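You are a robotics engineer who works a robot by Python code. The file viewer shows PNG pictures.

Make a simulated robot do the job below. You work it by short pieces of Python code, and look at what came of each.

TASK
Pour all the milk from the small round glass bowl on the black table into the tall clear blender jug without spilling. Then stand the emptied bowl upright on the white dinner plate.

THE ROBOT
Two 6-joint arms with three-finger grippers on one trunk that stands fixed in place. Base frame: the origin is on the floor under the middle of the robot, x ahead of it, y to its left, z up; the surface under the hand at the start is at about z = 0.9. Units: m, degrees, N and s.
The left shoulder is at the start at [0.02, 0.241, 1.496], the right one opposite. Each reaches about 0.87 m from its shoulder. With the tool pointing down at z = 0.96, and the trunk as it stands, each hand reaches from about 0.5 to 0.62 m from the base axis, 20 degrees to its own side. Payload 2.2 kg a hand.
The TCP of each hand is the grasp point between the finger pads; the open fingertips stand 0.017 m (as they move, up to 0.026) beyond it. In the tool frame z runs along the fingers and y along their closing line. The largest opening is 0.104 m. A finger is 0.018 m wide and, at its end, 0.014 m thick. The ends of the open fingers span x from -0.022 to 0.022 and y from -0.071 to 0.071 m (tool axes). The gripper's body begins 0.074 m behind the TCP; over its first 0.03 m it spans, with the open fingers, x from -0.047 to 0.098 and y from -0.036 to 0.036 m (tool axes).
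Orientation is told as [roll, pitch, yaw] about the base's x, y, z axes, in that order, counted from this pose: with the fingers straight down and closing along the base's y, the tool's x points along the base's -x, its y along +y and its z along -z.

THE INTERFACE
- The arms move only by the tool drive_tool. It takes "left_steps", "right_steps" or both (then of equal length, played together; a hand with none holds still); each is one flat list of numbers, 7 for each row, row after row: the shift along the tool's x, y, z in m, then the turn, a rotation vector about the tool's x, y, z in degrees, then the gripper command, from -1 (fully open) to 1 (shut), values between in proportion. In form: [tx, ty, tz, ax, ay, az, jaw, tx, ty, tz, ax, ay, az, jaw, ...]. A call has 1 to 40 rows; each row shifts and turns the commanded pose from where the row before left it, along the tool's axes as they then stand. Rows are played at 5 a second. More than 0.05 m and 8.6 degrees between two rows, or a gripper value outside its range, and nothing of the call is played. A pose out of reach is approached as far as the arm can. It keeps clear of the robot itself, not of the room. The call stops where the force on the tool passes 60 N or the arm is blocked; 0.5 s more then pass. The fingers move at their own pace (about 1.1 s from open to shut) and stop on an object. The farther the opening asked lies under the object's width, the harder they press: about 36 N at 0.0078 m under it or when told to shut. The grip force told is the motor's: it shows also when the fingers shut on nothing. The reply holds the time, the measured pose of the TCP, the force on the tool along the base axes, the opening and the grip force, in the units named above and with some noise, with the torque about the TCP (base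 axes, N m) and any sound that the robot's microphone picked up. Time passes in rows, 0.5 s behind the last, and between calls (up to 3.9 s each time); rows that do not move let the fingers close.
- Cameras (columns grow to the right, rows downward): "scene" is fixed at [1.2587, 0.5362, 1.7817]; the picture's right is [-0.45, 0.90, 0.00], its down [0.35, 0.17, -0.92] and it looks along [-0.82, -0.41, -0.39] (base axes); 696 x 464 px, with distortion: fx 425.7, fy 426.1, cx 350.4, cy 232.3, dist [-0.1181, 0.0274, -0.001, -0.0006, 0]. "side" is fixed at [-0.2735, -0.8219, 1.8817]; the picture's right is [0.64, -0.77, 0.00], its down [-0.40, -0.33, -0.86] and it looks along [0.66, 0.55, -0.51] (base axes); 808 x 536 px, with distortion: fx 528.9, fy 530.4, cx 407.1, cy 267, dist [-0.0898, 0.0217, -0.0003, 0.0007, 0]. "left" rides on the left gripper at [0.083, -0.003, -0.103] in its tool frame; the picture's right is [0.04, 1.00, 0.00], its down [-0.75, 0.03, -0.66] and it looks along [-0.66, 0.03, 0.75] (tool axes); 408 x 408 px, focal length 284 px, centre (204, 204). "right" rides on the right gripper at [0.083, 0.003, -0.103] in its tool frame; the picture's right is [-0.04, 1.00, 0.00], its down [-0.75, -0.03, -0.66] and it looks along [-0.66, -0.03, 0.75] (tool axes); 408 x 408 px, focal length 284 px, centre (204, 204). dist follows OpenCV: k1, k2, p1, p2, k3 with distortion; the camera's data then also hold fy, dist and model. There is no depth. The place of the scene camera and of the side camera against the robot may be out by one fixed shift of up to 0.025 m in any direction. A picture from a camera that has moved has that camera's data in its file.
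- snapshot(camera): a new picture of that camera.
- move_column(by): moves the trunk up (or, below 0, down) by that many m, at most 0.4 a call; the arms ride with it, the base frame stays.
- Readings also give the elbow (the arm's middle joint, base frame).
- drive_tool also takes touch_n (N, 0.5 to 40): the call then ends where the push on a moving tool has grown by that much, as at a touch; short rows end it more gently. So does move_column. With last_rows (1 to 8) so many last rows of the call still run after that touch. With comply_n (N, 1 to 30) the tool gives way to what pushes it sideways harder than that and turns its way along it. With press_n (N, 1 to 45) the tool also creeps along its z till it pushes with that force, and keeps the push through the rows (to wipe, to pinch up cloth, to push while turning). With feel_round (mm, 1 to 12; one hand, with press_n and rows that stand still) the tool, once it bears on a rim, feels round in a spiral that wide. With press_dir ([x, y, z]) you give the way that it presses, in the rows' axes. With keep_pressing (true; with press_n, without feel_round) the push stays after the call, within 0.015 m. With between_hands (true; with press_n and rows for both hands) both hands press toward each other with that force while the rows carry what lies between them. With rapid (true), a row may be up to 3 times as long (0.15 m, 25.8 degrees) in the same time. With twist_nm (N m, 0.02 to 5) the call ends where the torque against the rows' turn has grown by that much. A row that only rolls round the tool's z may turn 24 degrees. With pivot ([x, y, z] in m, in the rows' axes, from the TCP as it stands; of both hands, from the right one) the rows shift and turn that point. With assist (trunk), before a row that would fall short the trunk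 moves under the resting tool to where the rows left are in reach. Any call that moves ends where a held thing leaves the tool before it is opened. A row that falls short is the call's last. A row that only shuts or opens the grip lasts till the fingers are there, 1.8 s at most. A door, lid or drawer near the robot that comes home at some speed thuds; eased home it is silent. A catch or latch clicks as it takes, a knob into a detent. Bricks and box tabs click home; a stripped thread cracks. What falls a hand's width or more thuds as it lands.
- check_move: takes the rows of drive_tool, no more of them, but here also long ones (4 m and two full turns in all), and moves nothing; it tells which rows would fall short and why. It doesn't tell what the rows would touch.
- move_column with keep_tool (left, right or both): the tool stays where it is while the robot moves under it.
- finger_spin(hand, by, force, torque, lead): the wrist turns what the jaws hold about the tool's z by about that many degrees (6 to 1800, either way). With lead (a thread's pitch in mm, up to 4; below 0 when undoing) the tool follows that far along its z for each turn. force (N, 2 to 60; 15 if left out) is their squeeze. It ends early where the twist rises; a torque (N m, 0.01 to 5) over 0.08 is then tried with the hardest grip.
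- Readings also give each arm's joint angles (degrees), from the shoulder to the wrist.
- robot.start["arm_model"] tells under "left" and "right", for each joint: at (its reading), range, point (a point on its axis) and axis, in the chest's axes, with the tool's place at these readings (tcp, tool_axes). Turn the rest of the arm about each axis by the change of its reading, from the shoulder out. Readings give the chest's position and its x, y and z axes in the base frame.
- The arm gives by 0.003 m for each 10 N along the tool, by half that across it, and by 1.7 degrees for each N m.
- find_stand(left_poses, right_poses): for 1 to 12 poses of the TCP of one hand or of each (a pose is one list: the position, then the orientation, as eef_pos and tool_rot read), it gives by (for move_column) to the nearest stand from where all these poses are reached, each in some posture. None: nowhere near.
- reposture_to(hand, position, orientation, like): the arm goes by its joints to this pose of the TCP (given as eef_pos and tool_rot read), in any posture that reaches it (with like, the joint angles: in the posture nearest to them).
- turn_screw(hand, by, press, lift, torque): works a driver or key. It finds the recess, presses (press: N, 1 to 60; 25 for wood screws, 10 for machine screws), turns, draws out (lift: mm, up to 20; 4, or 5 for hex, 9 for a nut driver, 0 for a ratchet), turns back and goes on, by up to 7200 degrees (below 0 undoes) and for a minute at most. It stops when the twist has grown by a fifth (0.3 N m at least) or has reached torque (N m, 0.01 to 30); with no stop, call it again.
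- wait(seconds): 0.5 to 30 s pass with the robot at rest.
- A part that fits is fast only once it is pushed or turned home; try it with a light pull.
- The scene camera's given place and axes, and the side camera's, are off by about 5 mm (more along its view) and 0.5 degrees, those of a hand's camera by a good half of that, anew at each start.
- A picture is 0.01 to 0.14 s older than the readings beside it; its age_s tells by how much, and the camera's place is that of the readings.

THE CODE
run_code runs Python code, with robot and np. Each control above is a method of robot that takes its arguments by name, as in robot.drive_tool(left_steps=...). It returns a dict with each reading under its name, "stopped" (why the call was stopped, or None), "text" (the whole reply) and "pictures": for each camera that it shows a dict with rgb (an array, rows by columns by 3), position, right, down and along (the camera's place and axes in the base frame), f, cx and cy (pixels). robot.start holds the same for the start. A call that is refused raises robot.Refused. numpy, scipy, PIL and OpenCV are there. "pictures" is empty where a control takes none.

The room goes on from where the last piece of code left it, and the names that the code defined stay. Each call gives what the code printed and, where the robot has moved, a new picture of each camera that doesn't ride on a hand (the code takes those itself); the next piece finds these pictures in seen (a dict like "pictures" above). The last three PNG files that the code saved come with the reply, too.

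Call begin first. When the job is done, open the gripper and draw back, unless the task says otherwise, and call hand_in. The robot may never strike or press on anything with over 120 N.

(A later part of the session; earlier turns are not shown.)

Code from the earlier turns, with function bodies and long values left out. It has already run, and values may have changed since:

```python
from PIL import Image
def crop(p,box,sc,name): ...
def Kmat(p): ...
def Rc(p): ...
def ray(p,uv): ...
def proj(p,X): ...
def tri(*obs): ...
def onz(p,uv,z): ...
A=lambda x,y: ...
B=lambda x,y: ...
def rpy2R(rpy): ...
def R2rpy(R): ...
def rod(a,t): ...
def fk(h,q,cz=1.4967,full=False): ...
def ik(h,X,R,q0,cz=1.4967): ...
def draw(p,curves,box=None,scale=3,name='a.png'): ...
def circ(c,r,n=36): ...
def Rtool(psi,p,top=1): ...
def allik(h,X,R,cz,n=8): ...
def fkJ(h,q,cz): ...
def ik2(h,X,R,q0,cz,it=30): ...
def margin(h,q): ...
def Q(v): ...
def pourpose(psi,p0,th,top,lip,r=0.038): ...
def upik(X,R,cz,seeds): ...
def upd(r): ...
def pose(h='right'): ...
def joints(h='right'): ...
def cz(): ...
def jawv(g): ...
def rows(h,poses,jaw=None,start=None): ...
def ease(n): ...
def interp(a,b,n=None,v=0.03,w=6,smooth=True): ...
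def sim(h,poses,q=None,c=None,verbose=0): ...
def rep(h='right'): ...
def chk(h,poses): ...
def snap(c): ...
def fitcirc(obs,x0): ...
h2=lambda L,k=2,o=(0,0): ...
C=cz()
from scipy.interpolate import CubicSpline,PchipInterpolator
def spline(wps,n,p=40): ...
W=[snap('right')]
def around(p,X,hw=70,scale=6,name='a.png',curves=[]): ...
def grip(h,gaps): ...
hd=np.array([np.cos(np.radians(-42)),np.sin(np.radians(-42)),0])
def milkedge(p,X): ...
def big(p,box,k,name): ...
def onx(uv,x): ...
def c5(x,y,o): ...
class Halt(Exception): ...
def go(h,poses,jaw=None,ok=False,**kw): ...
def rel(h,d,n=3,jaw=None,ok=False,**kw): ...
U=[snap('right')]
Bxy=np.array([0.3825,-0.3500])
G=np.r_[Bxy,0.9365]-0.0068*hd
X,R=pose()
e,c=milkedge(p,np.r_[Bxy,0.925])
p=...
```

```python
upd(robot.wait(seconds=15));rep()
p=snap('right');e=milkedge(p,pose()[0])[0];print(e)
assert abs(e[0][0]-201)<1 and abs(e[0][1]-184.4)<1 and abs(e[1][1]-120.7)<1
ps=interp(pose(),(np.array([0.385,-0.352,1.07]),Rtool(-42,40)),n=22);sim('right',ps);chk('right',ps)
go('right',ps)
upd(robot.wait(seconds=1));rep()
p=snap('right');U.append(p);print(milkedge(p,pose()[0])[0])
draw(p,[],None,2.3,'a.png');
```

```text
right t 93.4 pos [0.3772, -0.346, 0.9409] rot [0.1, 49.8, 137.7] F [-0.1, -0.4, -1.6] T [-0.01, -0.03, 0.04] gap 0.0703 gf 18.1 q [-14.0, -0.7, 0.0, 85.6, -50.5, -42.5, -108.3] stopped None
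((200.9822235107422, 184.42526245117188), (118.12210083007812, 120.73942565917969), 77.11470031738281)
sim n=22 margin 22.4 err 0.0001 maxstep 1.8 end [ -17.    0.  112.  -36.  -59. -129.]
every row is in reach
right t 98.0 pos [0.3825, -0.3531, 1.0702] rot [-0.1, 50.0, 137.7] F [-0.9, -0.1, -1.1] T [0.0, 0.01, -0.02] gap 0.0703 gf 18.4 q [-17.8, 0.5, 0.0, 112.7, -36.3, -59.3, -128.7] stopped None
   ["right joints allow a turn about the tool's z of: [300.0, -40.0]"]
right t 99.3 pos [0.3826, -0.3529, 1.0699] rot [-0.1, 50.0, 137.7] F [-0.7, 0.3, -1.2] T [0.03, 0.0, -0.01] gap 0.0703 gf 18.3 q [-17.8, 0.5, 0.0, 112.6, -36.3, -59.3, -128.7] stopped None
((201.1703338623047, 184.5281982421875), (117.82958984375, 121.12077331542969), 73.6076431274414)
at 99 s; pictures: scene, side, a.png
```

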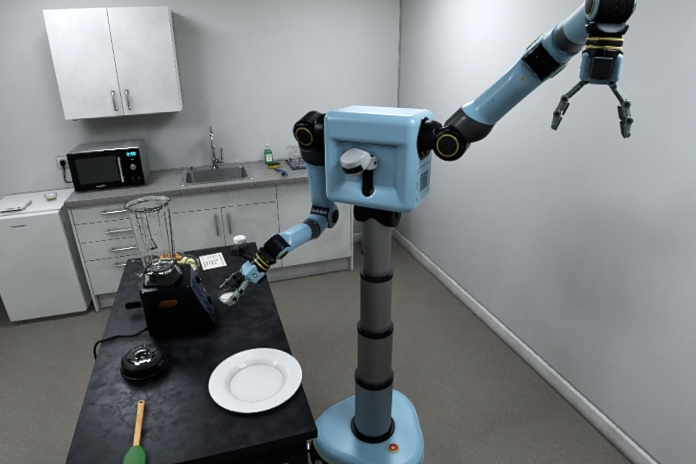

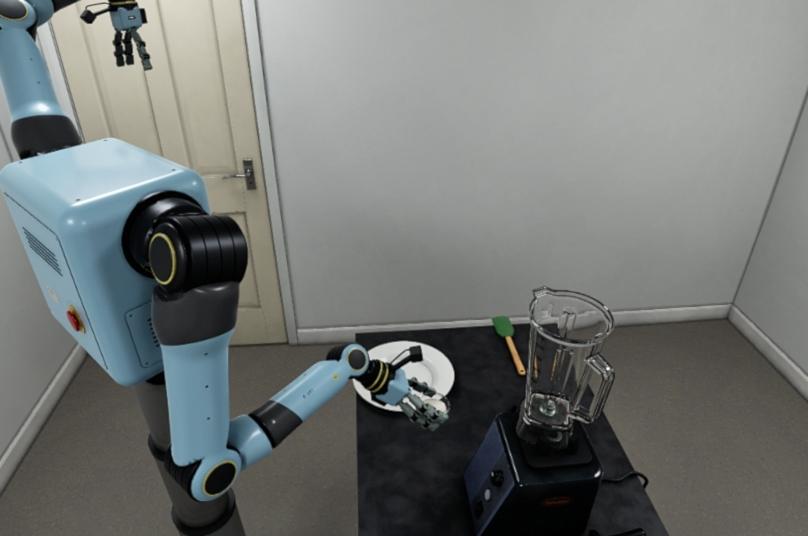

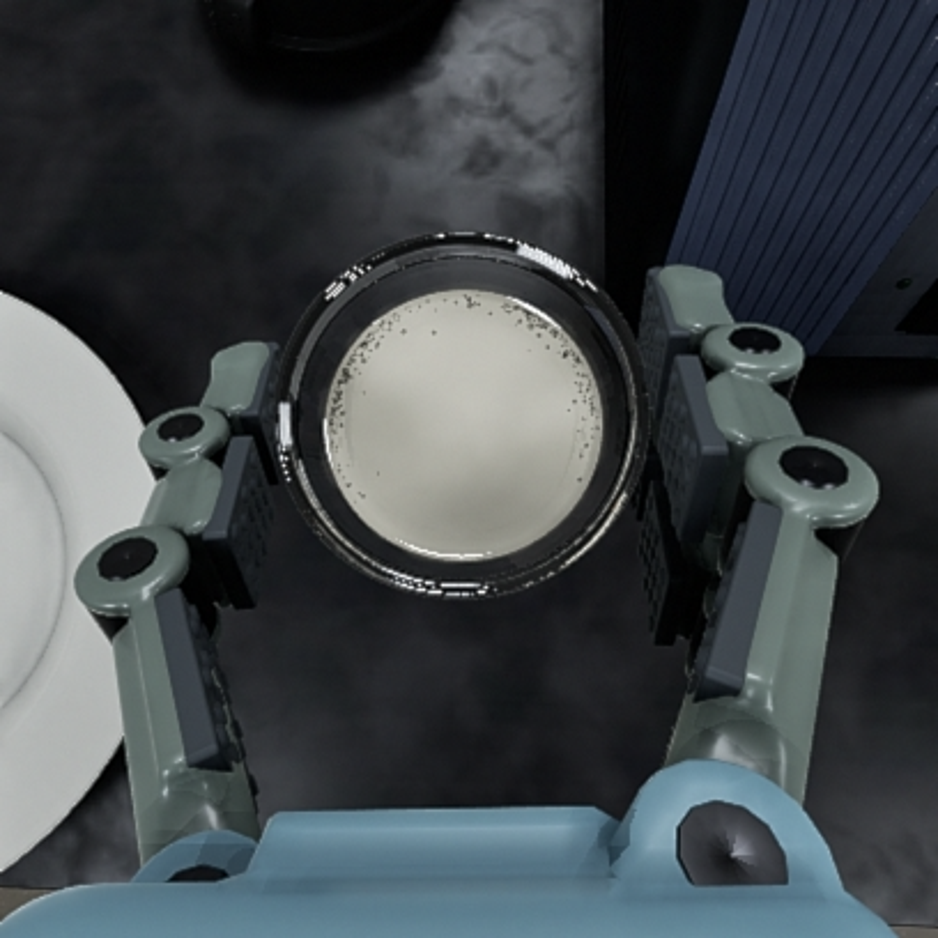

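```python
def cur():
    X,R=pose();y=R[:,1];psi=np.degrees(np.arctan2(y[0],-y[1]))
    u=np.array([np.cos(np.radians(psi)),np.sin(np.radians(psi)),0]);p=np.degrees(np.arctan2(-R[2,2],R[:,2]@u))
    return (*X,psi,p)
print(cur())
wp=[cur()]+[(*w,40) for w in [(0.44,-0.355,1.2,-27),(0.49,-0.36,1.3,-14),(0.505,-0.37,1.39,-8),(0.508,-0.385,1.45,-8)]]
ps=spline(wp,40);sim('right',ps);chk('right',ps)
go('right',ps)
upd(robot.wait(seconds=1));rep()
p=snap('right');U.append(p);print(milkedge(p,pose()[0])[0])
draw(p,[],None,2.3,'a.png');
```

```text
(np.float64(0.3826), np.float64(-0.3529), np.float64(1.0699), np.float64(-42.22339552354984), np.float64(39.99993927534069))
sim n=40 margin 14.1 err 0.0001 maxstep 3.2 end [  30.   43.  127.   35. -101. -152.]
every row is in reach
right t 107.3 pos [0.5085, -0.3835, 1.4517] rot [0.3, 50.1, 172.3] F [0.5, 0.3, -0.3] T [0.0, 0.0, -0.02] gap 0.0703 gf 17.3 q [30.5, 42.5, 0.0, 126.8, 34.5, -101.2, -151.9] stopped None
   ["right joints allow a turn about the tool's z of: [320.0, -20.0]"]
right t 108.5 pos [0.5085, -0.3836, 1.4519] rot [0.3, 50.1, 172.4] F [-1.4, 0.2, -1.2] T [0.02, 0.01, 0.02] gap 0.0703 gf 18.3 q [30.5, 42.6, 0.0, 126.9, 34.6, -101.2, -151.8] stopped None
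((175.9632110595703, 217.3068389892578), (127.77583312988281, 211.55894470214844), 39.490421295166016)
at 109 s; pictures: scene, side, a.png
```

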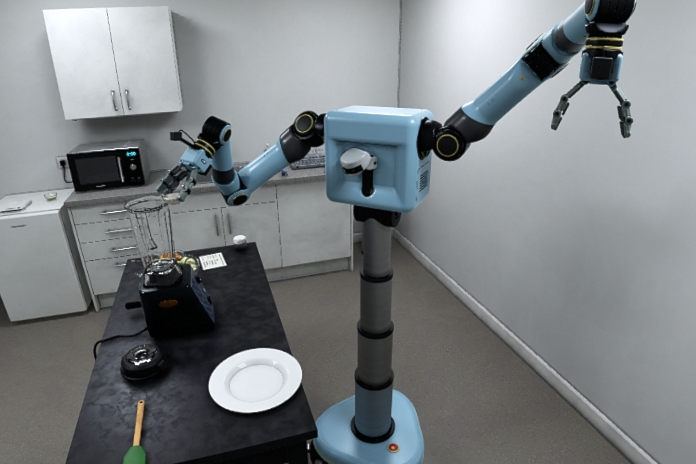

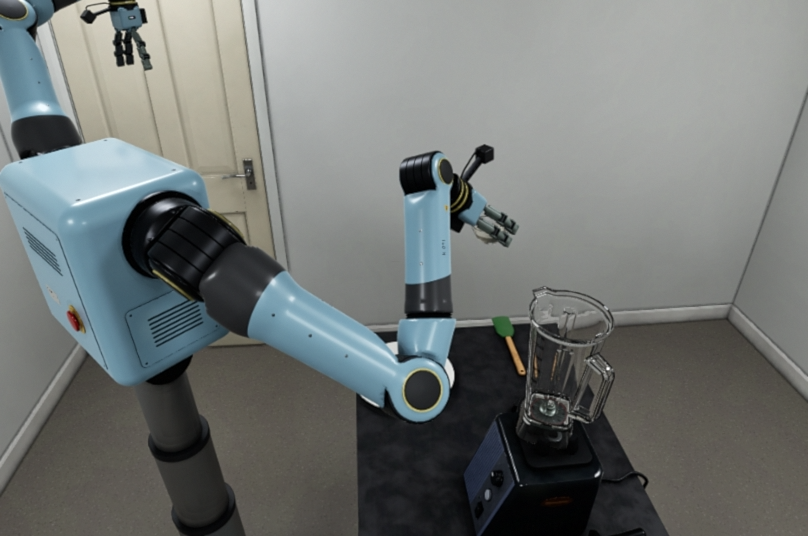

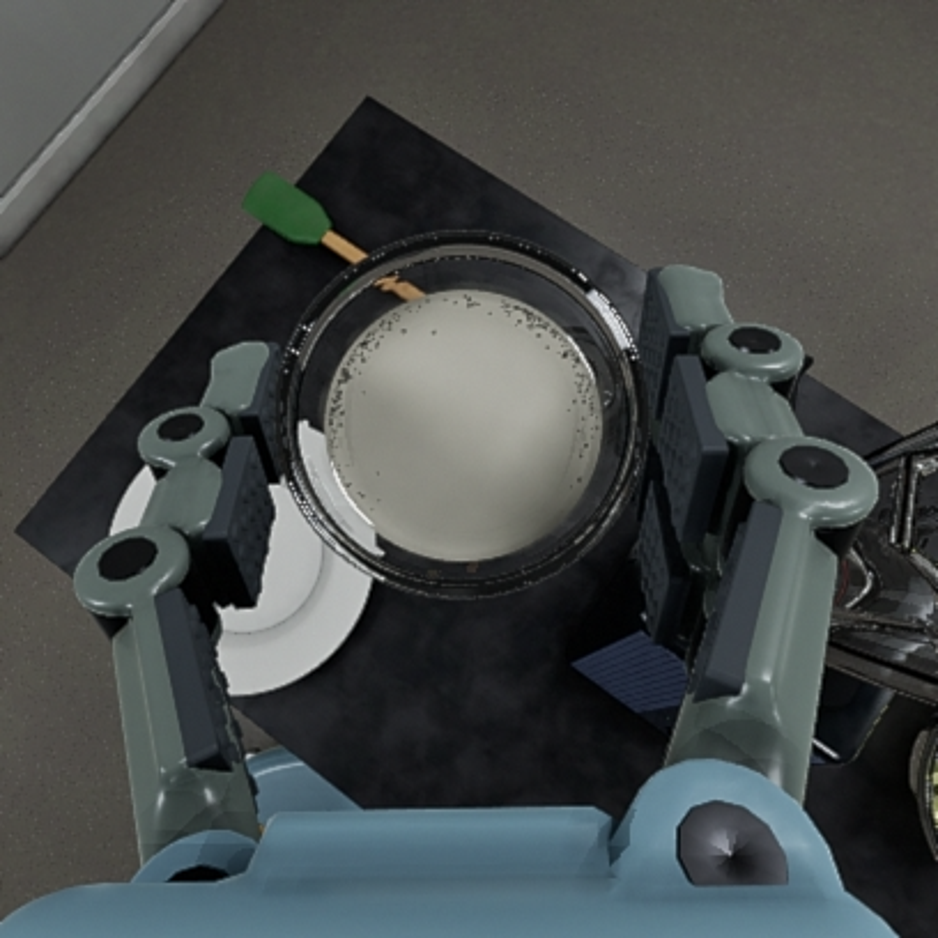

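```python
wp=[cur()]+[(*w,40) for w in [(0.503,-0.425,1.455,-15),(0.48,-0.495,1.456,-31),(0.445,-0.575,1.455,-50.5)]]
ps=spline(wp,36);sim('right',ps);chk('right',ps)
go('right',ps)
upd(robot.wait(seconds=1.5));rep()
p=snap('right');U.append(p);draw(p,[],None,2.3,'a.png')
assert 70<joints()[1]<86
```

```text
sim n=36 margin 13.7 err 0.0001 maxstep 1.8 end [  17.   77.  119.   37.  -97. -112.]
every row is in reach
right t 116.1 pos [0.4446, -0.5756, 1.4528] rot [-0.5, 49.8, 129.3] F [-0.2, 0.2, -0.3] T [0.03, 0.02, -0.02] gap 0.0703 gf 18.1 q [14.9, 79.0, 0.0, 119.5, 38.9, -94.9, -109.5] stopped None
   ["right joints allow a turn about the tool's z of: [280.0, -60.0]"]
right t 117.9 pos [0.4447, -0.5756, 1.4527] rot [-0.5, 49.8, 129.3] F [-0.2, 0.5, -1.4] T [0.03, 0.0, -0.02] gap 0.0703 gf 18.4 q [14.9, 79.0, 0.0, 119.5, 38.9, -94.9, -109.6] stopped None
at 118 s; pictures: scene, side, a.png
```

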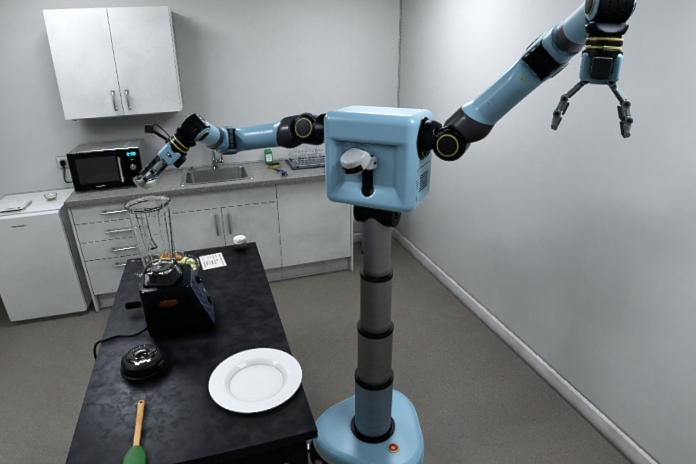

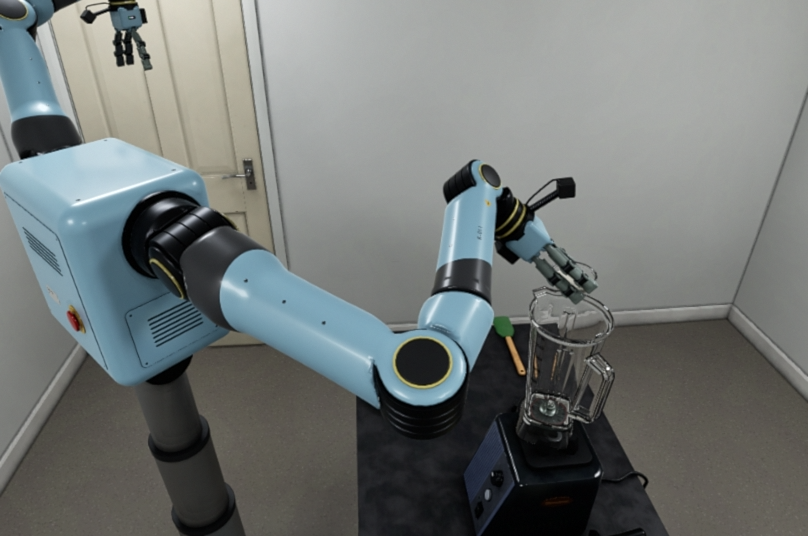

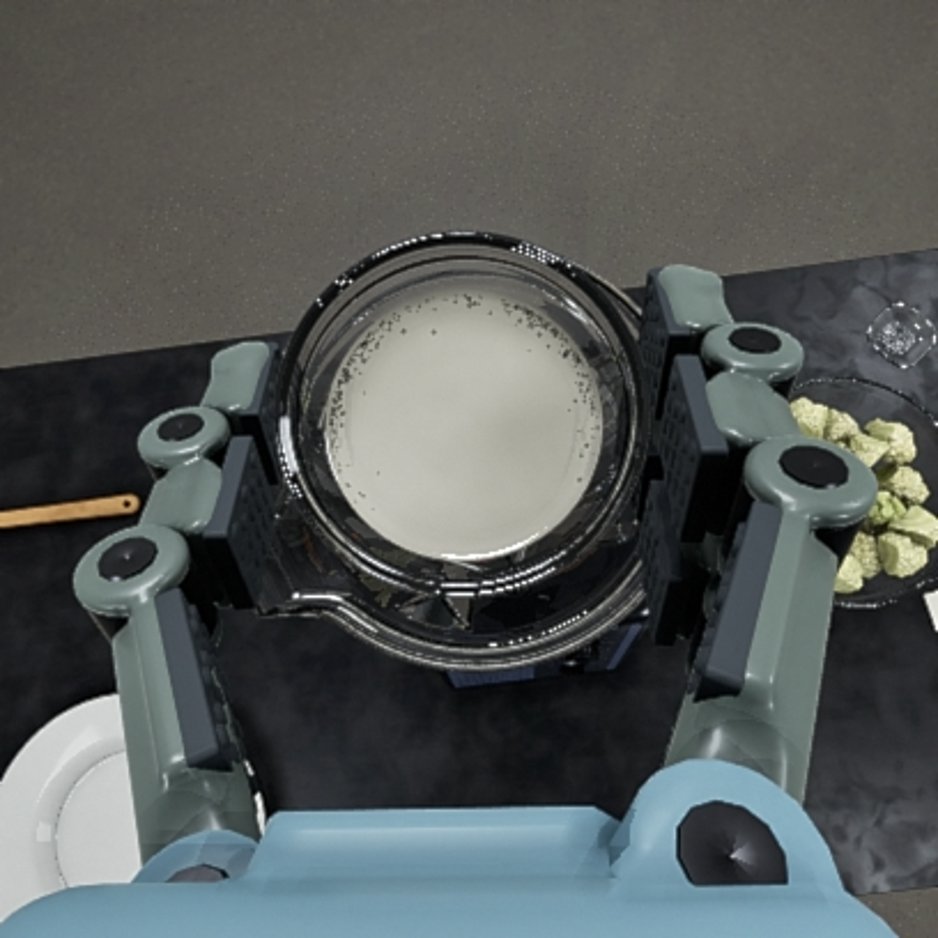

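```python
Xs=np.array([0.4447,-0.5756,1.453]);Rs=Rtool(-50.5,40)
qu,e=ik2('right',Xs,Rs,Q([0,102,120,50,-78,-92]),C,60);print(qu,e)
upd(robot.reposture_to(hand='right',position=Xs.tolist(),orientation=R2rpy(Rs).tolist(),like=qu.tolist()));rep()
upd(robot.wait(seconds=1.5));rep()
p=snap('right');U.append(p);draw(p,[],None,2.3,'a.png')
TH=[0,15,30,50,70,90,110,120]
fpsi=PchipInterpolator(TH,[-60,-62,-66,-80,-100,-117,-122,-122])
fz=PchipInterpolator(TH,[1.418,1.412,1.404,1.397,1.396,1.398,1.402,1.408])
def ppose(th):
    psi=float(fpsi(th));u=np.array([np.cos(np.radians(psi)),np.sin(np.radians(psi)),0])
    lip=np.array([0.455,-0.589,float(fz(th))])+0.003*u
    return pourpose(psi,40,th,1,lip,r=0.043)
ps=interp(pose(),ppose(0),n=5,smooth=False)+[ppose(t) for t in np.arange(4,117,4)]
sim('right',ps,verbose=3);chk('right',ps)
```

```text
[ -0.5427 102.2659   0.     119.4777  50.0387 -77.7593 -91.8145] 2.2930803241124065e-05
right t 119.3 pos [0.4448, -0.5752, 1.4525] rot [0.0, 49.9, 129.5] F [0.6, 0.5, -0.3] T [0.03, 0.02, 0.01] gap 0.0703 gf 18.1 q [-0.1, 101.7, 0.0, 119.5, 50.0, -78.1, -92.4] stopped None
right t 121.2 pos [0.4446, -0.5761, 1.4525] rot [0.0, 49.9, 129.5] F [-0.4, -0.3, -0.5] T [-0.01, -0.05, 0.02] gap 0.0703 gf 18.1 q [0.1, 101.5, 0.0, 119.5, 49.9, -78.3, -92.6] stopped None
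    0 [ 0.4427 -0.5718  1.4456] [ -5. 107. 120.  51. -76. -86.] 0.0
    3 [ 0.4369 -0.5587  1.4249] [-15. 119. 121.  54. -72. -69.] 0.0
    6 [ 0.4357 -0.5544  1.421 ] [-15. 123. 117.  67. -67. -72.] 0.0
    9 [ 0.438  -0.5557  1.4241] [-15. 126. 109.  86. -63. -85.] 0.0
    12 [ 0.4418 -0.5582  1.4259] [-19. 129.  98. 107. -62. -98.] 0.0
    15 [ 0.4478 -0.562   1.4281] [ -25.  131.   86.  126.  -66. -106.] 0.0
    18 [ 0.4534 -0.568   1.4322] [ -31.  131.   73.  143.  -73. -110.] 0.0
    21 [ 0.4568 -0.576   1.4359] [ -34.  128.   64.  156.  -78. -107.] 0.0
    24 [ 0.4565 -0.5848  1.439 ] [ -34.  123.   60.  164.  -80. -103.] 0.0
    27 [ 0.4529 -0.593   1.4412] [ -31.  116.   59.  170.  -80. -100.] 0.0
    30 [ 0.448  -0.6004  1.4421] [ -31.  111.   57.  179.  -81. -103.] 0.0
    33 [ 0.4434 -0.6075  1.4438] [ -39.  110.   52.  194.  -88. -110.] 0.0
sim n=34 margin -30.2 err 0.0000 maxstep 7.0 end [ -39.  110.   52.  194.  -88. -110.]
right hand would fall short: row 28, 33, 34 (row 28: joint 4 at its end (1 is at the shoulder); short by 0.004 m and 4.0 degrees; another posture of the arm reaches the last pose; with assist the robot looks for a place from which the rows are in reach)
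at 121 s; pictures: scene, side, a.png
```

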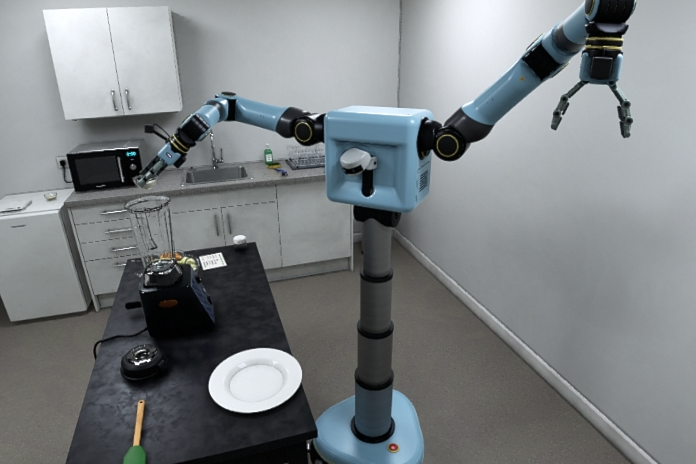

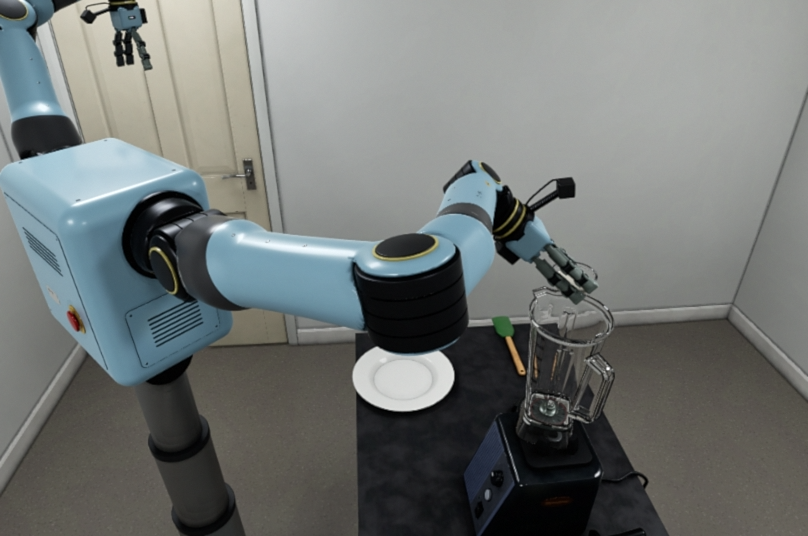

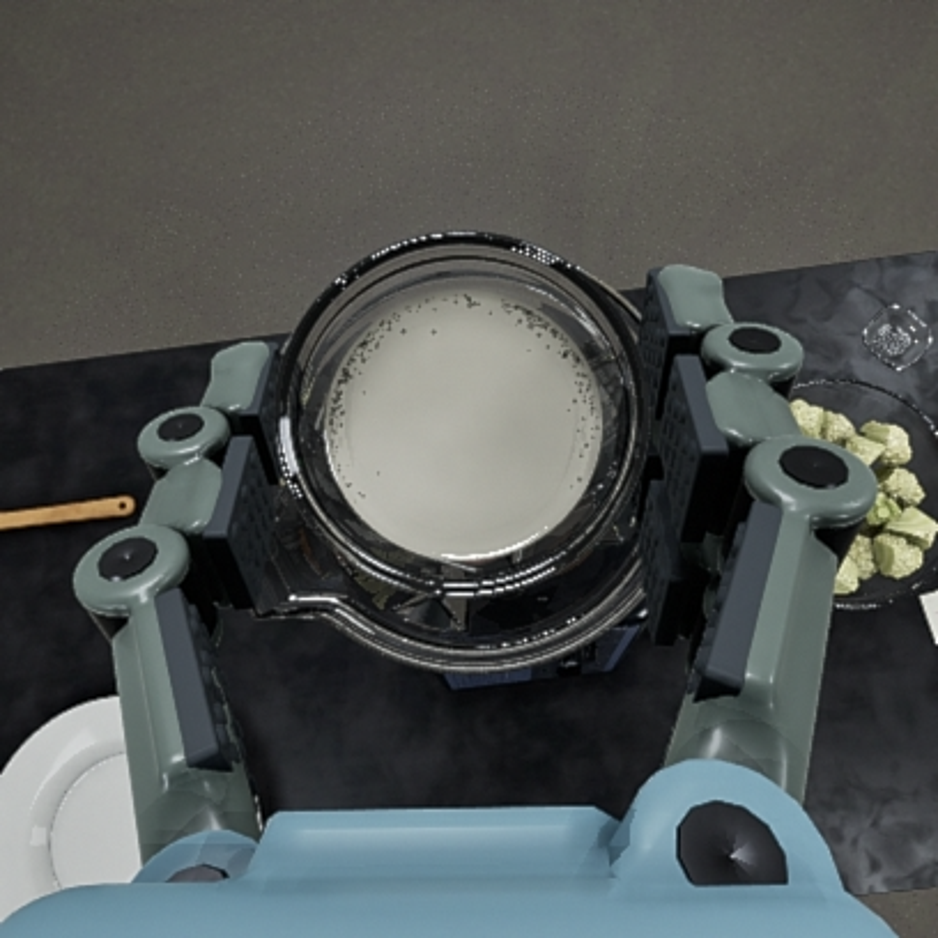

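```python
def ppose2(th,psi):
    u=np.array([np.cos(np.radians(psi)),np.sin(np.radians(psi)),0])
    lip=np.array([0.455,-0.589,float(fz(min(th,120)))])+0.003*u
    return pourpose(psi,40,th,1,lip,r=0.043)
PS=list(range(-60,-171,-10))
print('    ',PS)
qrow={}
q=Q([-19,129,98,107,-62,-98])
for psi in PS:
    q,e=ik2('right',*ppose2(50,psi),q,C,60);qrow[psi]=q
tab={}
for psi in PS:
    for rr in (range(50,9,-10),range(50,121,10)):
        q=qrow[psi]
        for th in rr:
            q,e=ik2('right',*ppose2(th,psi),q,C,60)
            tab[th,psi]='%3d/%3d/%3d'%(margin('right',q),q[1],q[4]) if e<1e-3 else '    ---    '
for th in range(10,121,10): print(th,' '.join(tab[th,psi] for psi in PS))
```

```text
[-60, -70, -80, -90, -100, -110, -120, -130, -140, -150, -160, -170]
10  25/121/ 68  13/133/ 77   5/141/ 87   0/146/ 97  -3/150/106  -6/153/114  -7/154/121  -8/155/128  -8/155/133  -7/154/139     ---         ---    
20  24/122/ 84  15/131/ 90   9/137/ 98   4/142/105   0/146/113  -1/148/119  -3/150/126  -4/151/131  -4/151/136  -4/151/141  -4/151/147 -13/150/154
30  22/124/100  16/130/105  12/134/110   8/138/115   5/141/120   3/143/125   1/145/130   0/146/134   0/146/139   0/147/143   0/146/147   0/146/151
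40  19/127/116  16/130/119  14/132/122  11/135/125   9/137/128   8/138/131   7/139/134   6/140/137   5/141/140   5/141/143   5/141/145   5/141/148
50  17/129/132  16/130/133  15/131/134  14/132/136  13/133/137  13/133/138  12/134/139  12/134/140  11/135/141  11/135/142  11/135/142  11/135/143
60  14/132/146  15/131/147  15/131/147  16/130/147  17/129/146  17/129/146  18/128/144  18/128/143  18/128/141  19/127/139  19/127/137  19/127/135
70   4/134/159   3/133/160   3/131/160   4/129/159   6/127/157   9/125/154  13/123/150  17/121/146  23/119/140  28/118/134  30/116/128  30/116/122
80 -10/137/174 -10/134/174 -10/132/174  -8/129/172  -5/126/169   0/122/164   6/119/157  15/114/148  26/109/137  40/103/123  46/ 95/107     ---    
90     ---         ---         ---     -24/130/188 -18/125/182 -11/121/175  -1/115/165  12/107/151     ---         ---         ---         ---    
100     ---         ---         ---         ---     -37/126/201 -25/120/189 -12/112/176  11/100/152     ---         ---         ---         ---    
110     ---         ---         ---         ---         ---     -42/120/206 -25/111/189  15/ 89/148     ---         ---         ---         ---    
120     ---         ---         ---         ---         ---         ---     -41/112/205     ---         ---         ---         ---         ---
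at 121 s; pictures: none, as the robot has not moved
```

```python
for c_ in (1.50,1.46,1.42):
    PS=[-55,-60,-70,-90,-110,-120,-125,-130,-135,-140,-150]
    print('cz',c_,PS)
    q=Q([-19,129,98,107,-62,-98]);qrow={}
    for psi in PS:
        q,e=ik2('right',*ppose2(50,psi),q,c_,60);qrow[psi]=q
    tab={}
    for psi in PS:
        for rr in (range(50,-1,-10),range(50,121,10)):
            q=qrow[psi]
            for th in rr:
                q,e=ik2('right',*ppose2(th,psi),q,c_,60)
                tab[th,psi]='%3d/%3d/%3d'%(margin('right',q),q[1],q[4]) if e<1e-3 else '    ---    '
    for th in range(0,121,10): print('%3d'%th,' '.join(tab[th,psi] for psi in PS))
```

```text
cz 1.5 [-55, -60, -70, -90, -110, -120, -125, -130, -135, -140, -150]
  0  21/113/ 56  23/123/ 61   9/137/ 71  -4/151/ 93 -10/157/110 -11/158/117 -11/158/120 -11/158/123 -11/158/126 -11/158/128 -10/157/133
 10  27/117/ 71  22/124/ 75  11/135/ 83   0/147/101  -6/153/116  -7/154/122  -8/155/125  -8/155/128  -8/155/130  -8/155/133  -8/155/138
 20  25/121/ 87  20/126/ 90  13/133/ 96   2/144/109  -2/149/121  -3/150/127  -4/151/129  -4/151/132  -4/151/134  -5/152/136  -5/152/141
 30  21/125/104  18/128/106  14/132/110   6/140/118   1/145/127   0/146/131   0/146/133   0/147/135   0/147/137   0/147/139  -1/148/143
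 40  18/128/120  16/130/121  14/132/123   9/137/128   6/140/133   5/141/136   5/141/137   4/142/139   4/142/140   4/142/141   3/143/144
 50  15/131/134  14/132/135  13/133/136  12/134/138  11/135/140  10/136/141  10/136/141  10/136/142  10/136/142   9/137/143   9/137/143
 60  12/134/147  12/134/148  13/133/148  14/132/148  15/131/147  15/131/146  15/131/146  16/130/145  16/130/144  16/130/143  16/130/141
 70   4/137/159   3/136/160   3/134/160   4/131/159   8/128/155  11/126/152  13/125/150  15/124/148  18/123/145  20/123/143  25/121/138
 80     ---         ---     -11/136/175  -8/131/172   0/125/164   5/121/158   8/119/155  13/118/150  17/116/146  22/114/141  33/110/130
 90     ---         ---         ---     -27/131/191 -11/123/175  -2/117/166   3/114/160  10/111/153  18/107/145  29/102/134     ---    
100     ---         ---         ---         ---     -24/121/188 -11/114/175  -2/110/166   8/104/155  30/ 92/133     ---         ---    
110     ---         ---         ---         ---     -40/121/204 -22/112/186 -11/106/175   8/ 96/155     ---         ---         ---    
120     ---         ---         ---         ---         ---     -35/112/199 -22/104/186     ---         ---         ---         ---    
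cz 1.46 [-55, -60, -70, -90, -110, -120, -125, -130, -135, -140, -150]
  0  23/118/ 62  20/126/ 67   7/139/ 76  -5/152/ 96 -10/157/111 -11/158/117 -11/158/120 -11/158/123 -11/158/125 -11/158/127     ---    
 10  24/122/ 78  18/128/ 81   9/137/ 89  -2/149/104  -7/154/117  -8/155/123  -8/155/125  -9/156/128  -9/156/130  -9/156/132  -8/155/136
 20  20/126/ 94  16/130/ 96  10/136/102   1/145/113  -3/150/123  -5/152/128  -5/152/130  -5/152/132  -5/152/134  -5/152/136  -5/152/141
 30  17/129/109  15/131/111  11/135/114   4/142/122   0/146/129   0/147/133  -1/148/135  -1/148/136  -1/148/138  -2/149/140  -2/149/143
 40  14/132/124  13/133/125  11/135/127   7/139/131   4/142/136   3/143/138   3/143/139   2/144/140   2/144/141   2/144/142   2/144/145
 50  12/134/137  12/134/138  11/135/138  10/136/140   8/138/142   8/138/143   8/138/143   8/138/144   7/139/144   7/139/144   7/139/145
 60  10/136/149  10/136/149  10/136/150  11/135/150  12/134/149  13/133/148  13/133/148  13/133/147  13/133/147  13/133/146  14/132/144
 70   3/138/160   2/138/161   2/136/161   2/133/161   6/130/157   9/129/154  11/128/152  13/127/150  15/126/148  17/126/146  21/125/141
 80     ---         ---         ---      -9/133/173  -2/127/166   3/124/160   6/123/157   9/121/154  13/120/150  18/118/145  27/115/136
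 90     ---         ---         ---         ---     -12/125/176  -4/120/168   1/118/162   6/115/157  13/112/150  21/108/142  41/ 99/122
100     ---         ---         ---         ---     -24/123/188 -12/117/176  -4/113/168   4/108/159  16/102/147     ---         ---    
110     ---         ---         ---         ---     -41/122/205 -22/114/186 -12/109/176   2/102/161     ---         ---         ---    
120     ---         ---         ---         ---         ---     -34/113/198 -21/106/185   3/ 94/160     ---         ---         ---    
cz 1.42 [-55, -60, -70, -90, -110, -120, -125, -130, -135, -140, -150]
  0  22/124/ 69  15/131/ 73   5/141/ 82  -6/153/ 99 -11/158/112 -12/159/118 -12/159/120 -12/159/122 -12/159/124 -12/159/126     ---    
 10  19/127/ 85  14/132/ 88   6/140/ 94  -3/150/107  -8/155/119  -9/156/123  -9/156/126  -9/156/128  -9/156/130  -9/156/131  -9/156/135
 20  16/130/100  12/134/102   7/139/107   0/147/116  -5/152/125  -6/153/129  -6/153/131  -6/153/133  -6/153/135  -7/154/136  -6/153/140
 30  13/133/115  11/135/116   8/138/119   2/144/125  -1/148/131  -2/149/134  -2/149/136  -3/150/137  -3/150/139  -3/150/141  -3/150/144
 40  11/135/128  10/136/129   8/138/130   5/141/134   2/144/138   1/145/140   1/145/141   1/145/142   0/146/143   0/146/144   0/146/146
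 50   9/137/140   9/137/140   8/138/141   7/139/143   6/140/145   6/140/145   5/141/146   5/141/146   5/141/146   5/141/147   5/141/147
 60   7/139/151   8/138/151   8/138/152   9/137/152  10/136/152  10/136/151  10/136/150  10/136/150  10/136/149  10/136/149  11/135/147
 70   1/140/162   1/140/162   0/139/163   0/136/163   3/133/160   6/132/157   8/131/155   9/130/154  11/130/152  13/129/150  17/129/146
 80     ---         ---         ---     -13/135/177  -4/130/168   0/128/163   3/126/160   6/125/157   9/124/154  13/122/150  21/120/142
 90     ---         ---         ---         ---     -15/128/179  -7/124/171  -2/121/166   2/119/161   8/117/155  14/114/149  29/109/134
100     ---         ---         ---         ---     -28/126/192 -14/120/178  -8/117/172   0/113/164   8/109/155  20/104/143     ---    
110     ---         ---         ---         ---     -49/125/213 -24/117/188 -14/113/178  -3/107/167  13/ 99/150     ---         ---    
120     ---         ---         ---         ---         ---     -34/115/198 -22/109/186  -6/101/170     ---         ---         ---
at 121 s; pictures: none, as the robot has not moved
```

```python
def ppose3(th,psi,off,z=None):
    lip=np.array([0.455+off[0],-0.589+off[1],float(fz(min(th,120))) if z is None else z])
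    return pourpose(psi,40,th,1,lip,r=0.043)
for th in (90,100,110):
    for off in [(0,0),(0.015,0),(0,0.015),(-0.015,0),(0,-0.015),(0.011,0.011)]:
        line=[]
        for psi in (-126,-128,-130,-132,-134,-136):
            q,e=ik2('right',*ppose3(th,psi,off),Q([-28,112,59,155,-78,-90]),C,60)
            line.append('%3d/%3d'%(q[1],q[4]) if e<1e-3 else '  ---  ')
        print(th,off,' '.join(line))
```

```text
90 (0, 0) 111/158 109/155 108/151 106/147 104/143 101/138
90 (0.015, 0) 115/165 114/163 113/160 111/157 110/154 108/151
90 (0, 0.015) 109/154 108/151 106/147 104/143 101/138  98/132
90 (-0.015, 0) 105/148 103/144 100/139  97/133   ---     ---  
90 (0, -0.015) 112/162 111/159 109/155 108/152 106/148 104/144
90 (0.011, 0.011) 113/161 112/158 110/155 109/152 107/148 105/145
100 (0, 0) 106/165 104/159 100/153  95/144   ---     ---  
100 (0.015, 0) 111/174 109/170 107/166 105/161 102/155  98/148
100 (0, 0.015) 104/159 100/153  95/143   ---     ---     ---  
100 (-0.015, 0)  99/151  91/138   ---     ---     ---     ---  
100 (0, -0.015) 109/170 106/166 104/161 101/154  96/146   ---  
100 (0.011, 0.011) 109/168 106/164 104/159 101/152  96/143   ---  
110 (0, 0) 103/175  99/167  91/152   ---     ---     ---  
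110 (0.015, 0) 109/185 106/180 103/174  99/166  90/149   ---  
110 (0, 0.015)  99/166  90/149   ---     ---     ---     ---  
110 (-0.015, 0)  93/156   ---     ---     ---     ---     ---  
110 (0, -0.015) 107/182 104/176 100/169  93/156   ---     ---  
110 (0.011, 0.011) 106/178 102/172  98/163   ---     ---     ---
at 121 s; pictures: none, as the robot has not moved
```

```python
fpsi=PchipInterpolator([0,15,30,40,50,60,70,80,90,100,110],[-58,-59,-63,-71,-86,-105,-121,-128.5,-129.7,-129.5,-129])
def ppose(th):
    psi=float(fpsi(th));u=np.array([np.cos(np.radians(psi)),np.sin(np.radians(psi)),0])
    return ppose3(th,psi,0.003*u[:2]*np.clip((90-th)/30,0,1))
ps=interp(pose(),ppose(0),n=5,smooth=False)+[ppose(t) for t in np.arange(4,101,3)]
sim('right',ps,verbose=4);chk('right',ps)
def tilt(a,b,n): 
    ps=[ppose(a+(b-a)*f) for f in ease(n)]
    return ps
go('right',interp(pose(),ppose(0),n=16))
upd(robot.wait(seconds=.7))
go('right',tilt(0,15,16))
upd(robot.wait(seconds=1));rep()
def look():
    p=snap('right');U.append(p);draw(p,[],None,2.3,'a.png')
    a=draw(snap('side'),[],(470,210,660,470),3.4,None);b=draw(snap('scene'),[],(90,130,220,308),884/178,None)
    Image.fromarray(np.hstack([a[:880],b[:880]])).save('b.png')
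look()
```

```text
0 [ 0.4424 -0.5719  1.4456] [ -4. 106. 120.  51. -76. -87.] 0.0
    4 [ 0.4338 -0.5551  1.418 ] [-15. 118. 122.  53. -73. -68.] 0.0
    8 [ 0.4348 -0.5557  1.4226] [-13. 120. 115.  72. -67. -81.] 0.0
    12 [ 0.4376 -0.5575  1.4247] [-15. 125. 105.  93. -63. -93.] 0.0
    16 [ 0.4433 -0.5599  1.4268] [ -21.  129.   93.  115.  -63. -103.] 0.0
    20 [ 0.4525 -0.5639  1.4296] [ -28.  132.   80.  134.  -69. -103.] 0.0
    24 [ 0.4602 -0.5718  1.4338] [-31. 129.  71. 147. -72. -92.] 0.0
    28 [ 0.4611 -0.58    1.4372] [-26. 121.  71. 151. -70. -80.] 0.0
    32 [ 0.4571 -0.5865  1.4401] [-18. 112.  71. 151. -69. -78.] 0.0
    36 [ 0.4517 -0.593   1.4417] [-13. 104.  69. 154. -71. -82.] 0.0
sim n=38 margin 8.6 err 0.0000 maxstep 5.8 end [-12. 102.  68. 155. -72. -84.]
every row is in reach
right t 124.5 pos [0.434, -0.5546, 1.4176] rot [-0.1, 50.2, 122.3] F [-0.1, 0.0, -1.0] T [0.05, 0.0, 0.0] gap 0.0703 gf 18.1 q [-15.0, 117.6, 0.0, 122.5, 52.1, -73.0, -68.2] stopped None
   ["right joints allow a turn about the tool's z of: [240.0, -100.0]"]
right t 129.1 pos [0.4366, -0.5565, 1.4229] rot [-0.2, 35.0, 120.4] F [-0.3, -0.3, -1.1] T [0.0, 0.0, -0.02] gap 0.0703 gf 18.5 q [-12.5, 121.1, 0.0, 113.3, 75.9, -65.8, -82.9] stopped None
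   ["right joints allow a turn about the tool's z of: [250.0, -90.0]"]
right t 130.3 pos [0.4347, -0.5564, 1.4233] rot [-0.1, 35.0, 120.5] F [0.0, -0.2, -1.4] T [0.0, -0.01, 0.03] gap 0.0703 gf 18.0 q [-12.7, 121.2, 0.0, 113.4, 75.9, -65.7, -82.7] stopped None
at 130 s; pictures: scene, side, a.png, b.png
```

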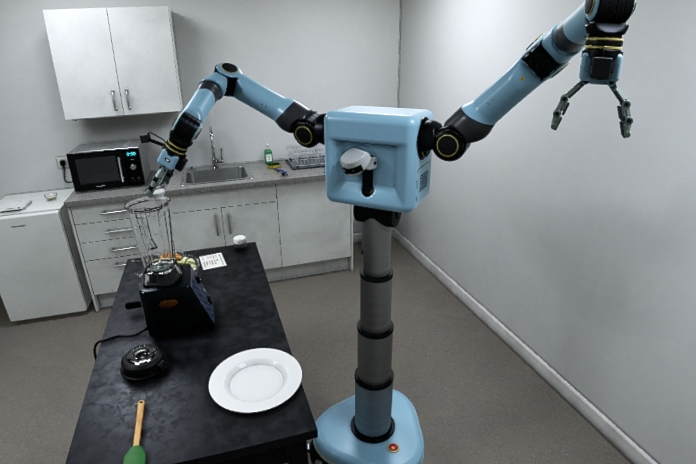

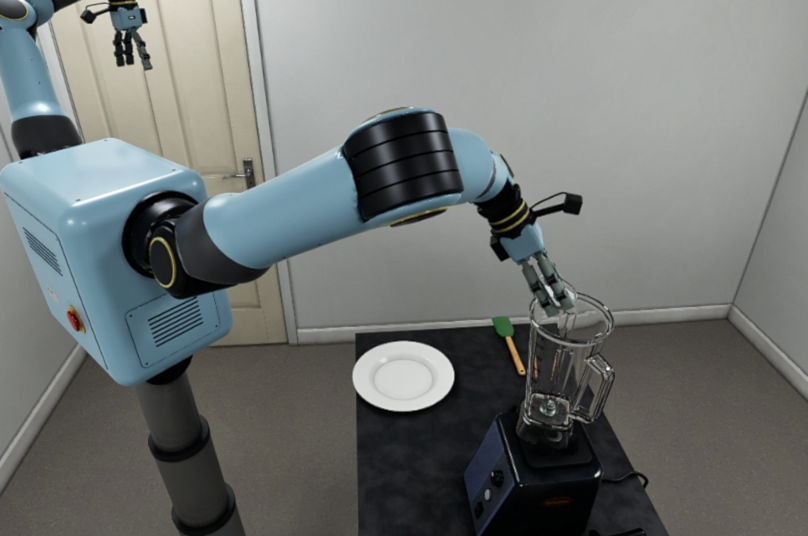

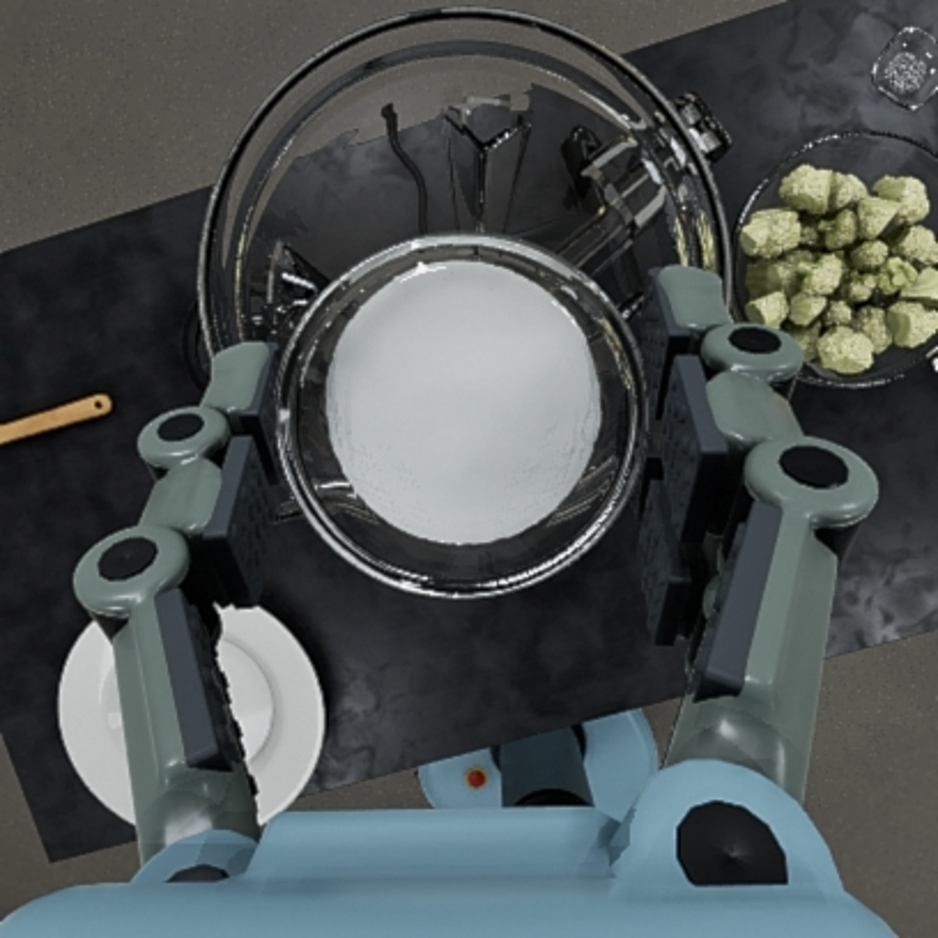

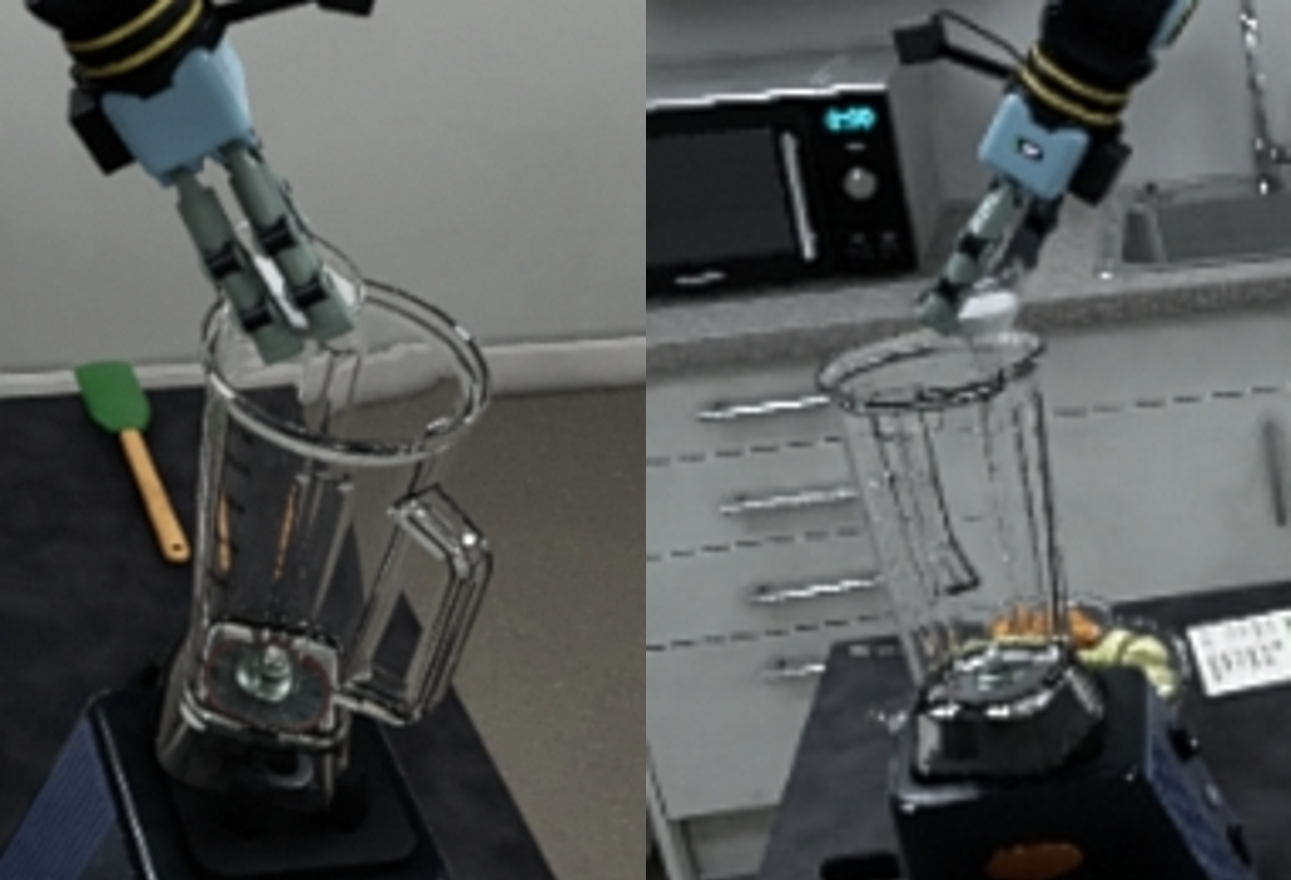

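```python
ps=tilt(15,42,32);sim('right',ps)
go('right',ps)
look()
```

```text
sim n=32 margin 16.1 err 0.0001 maxstep 2.3 end [ -24.  131.   88.  123.  -65. -105.]
right t 137.0 pos [0.4461, -0.5609, 1.4281] rot [0.3, 8.0, 107.0] F [0.4, 0.0, -0.9] T [-0.02, -0.02, -0.02] gap 0.0703 gf 17.9 q [-24.1, 131.3, 0.0, 87.6, 123.6, -65.5, -105.5] stopped None
   ["right joints allow a turn about the tool's z of: [270.0, -60.0]"]
at 139 s; pictures: scene, side, a.png, b.png
```

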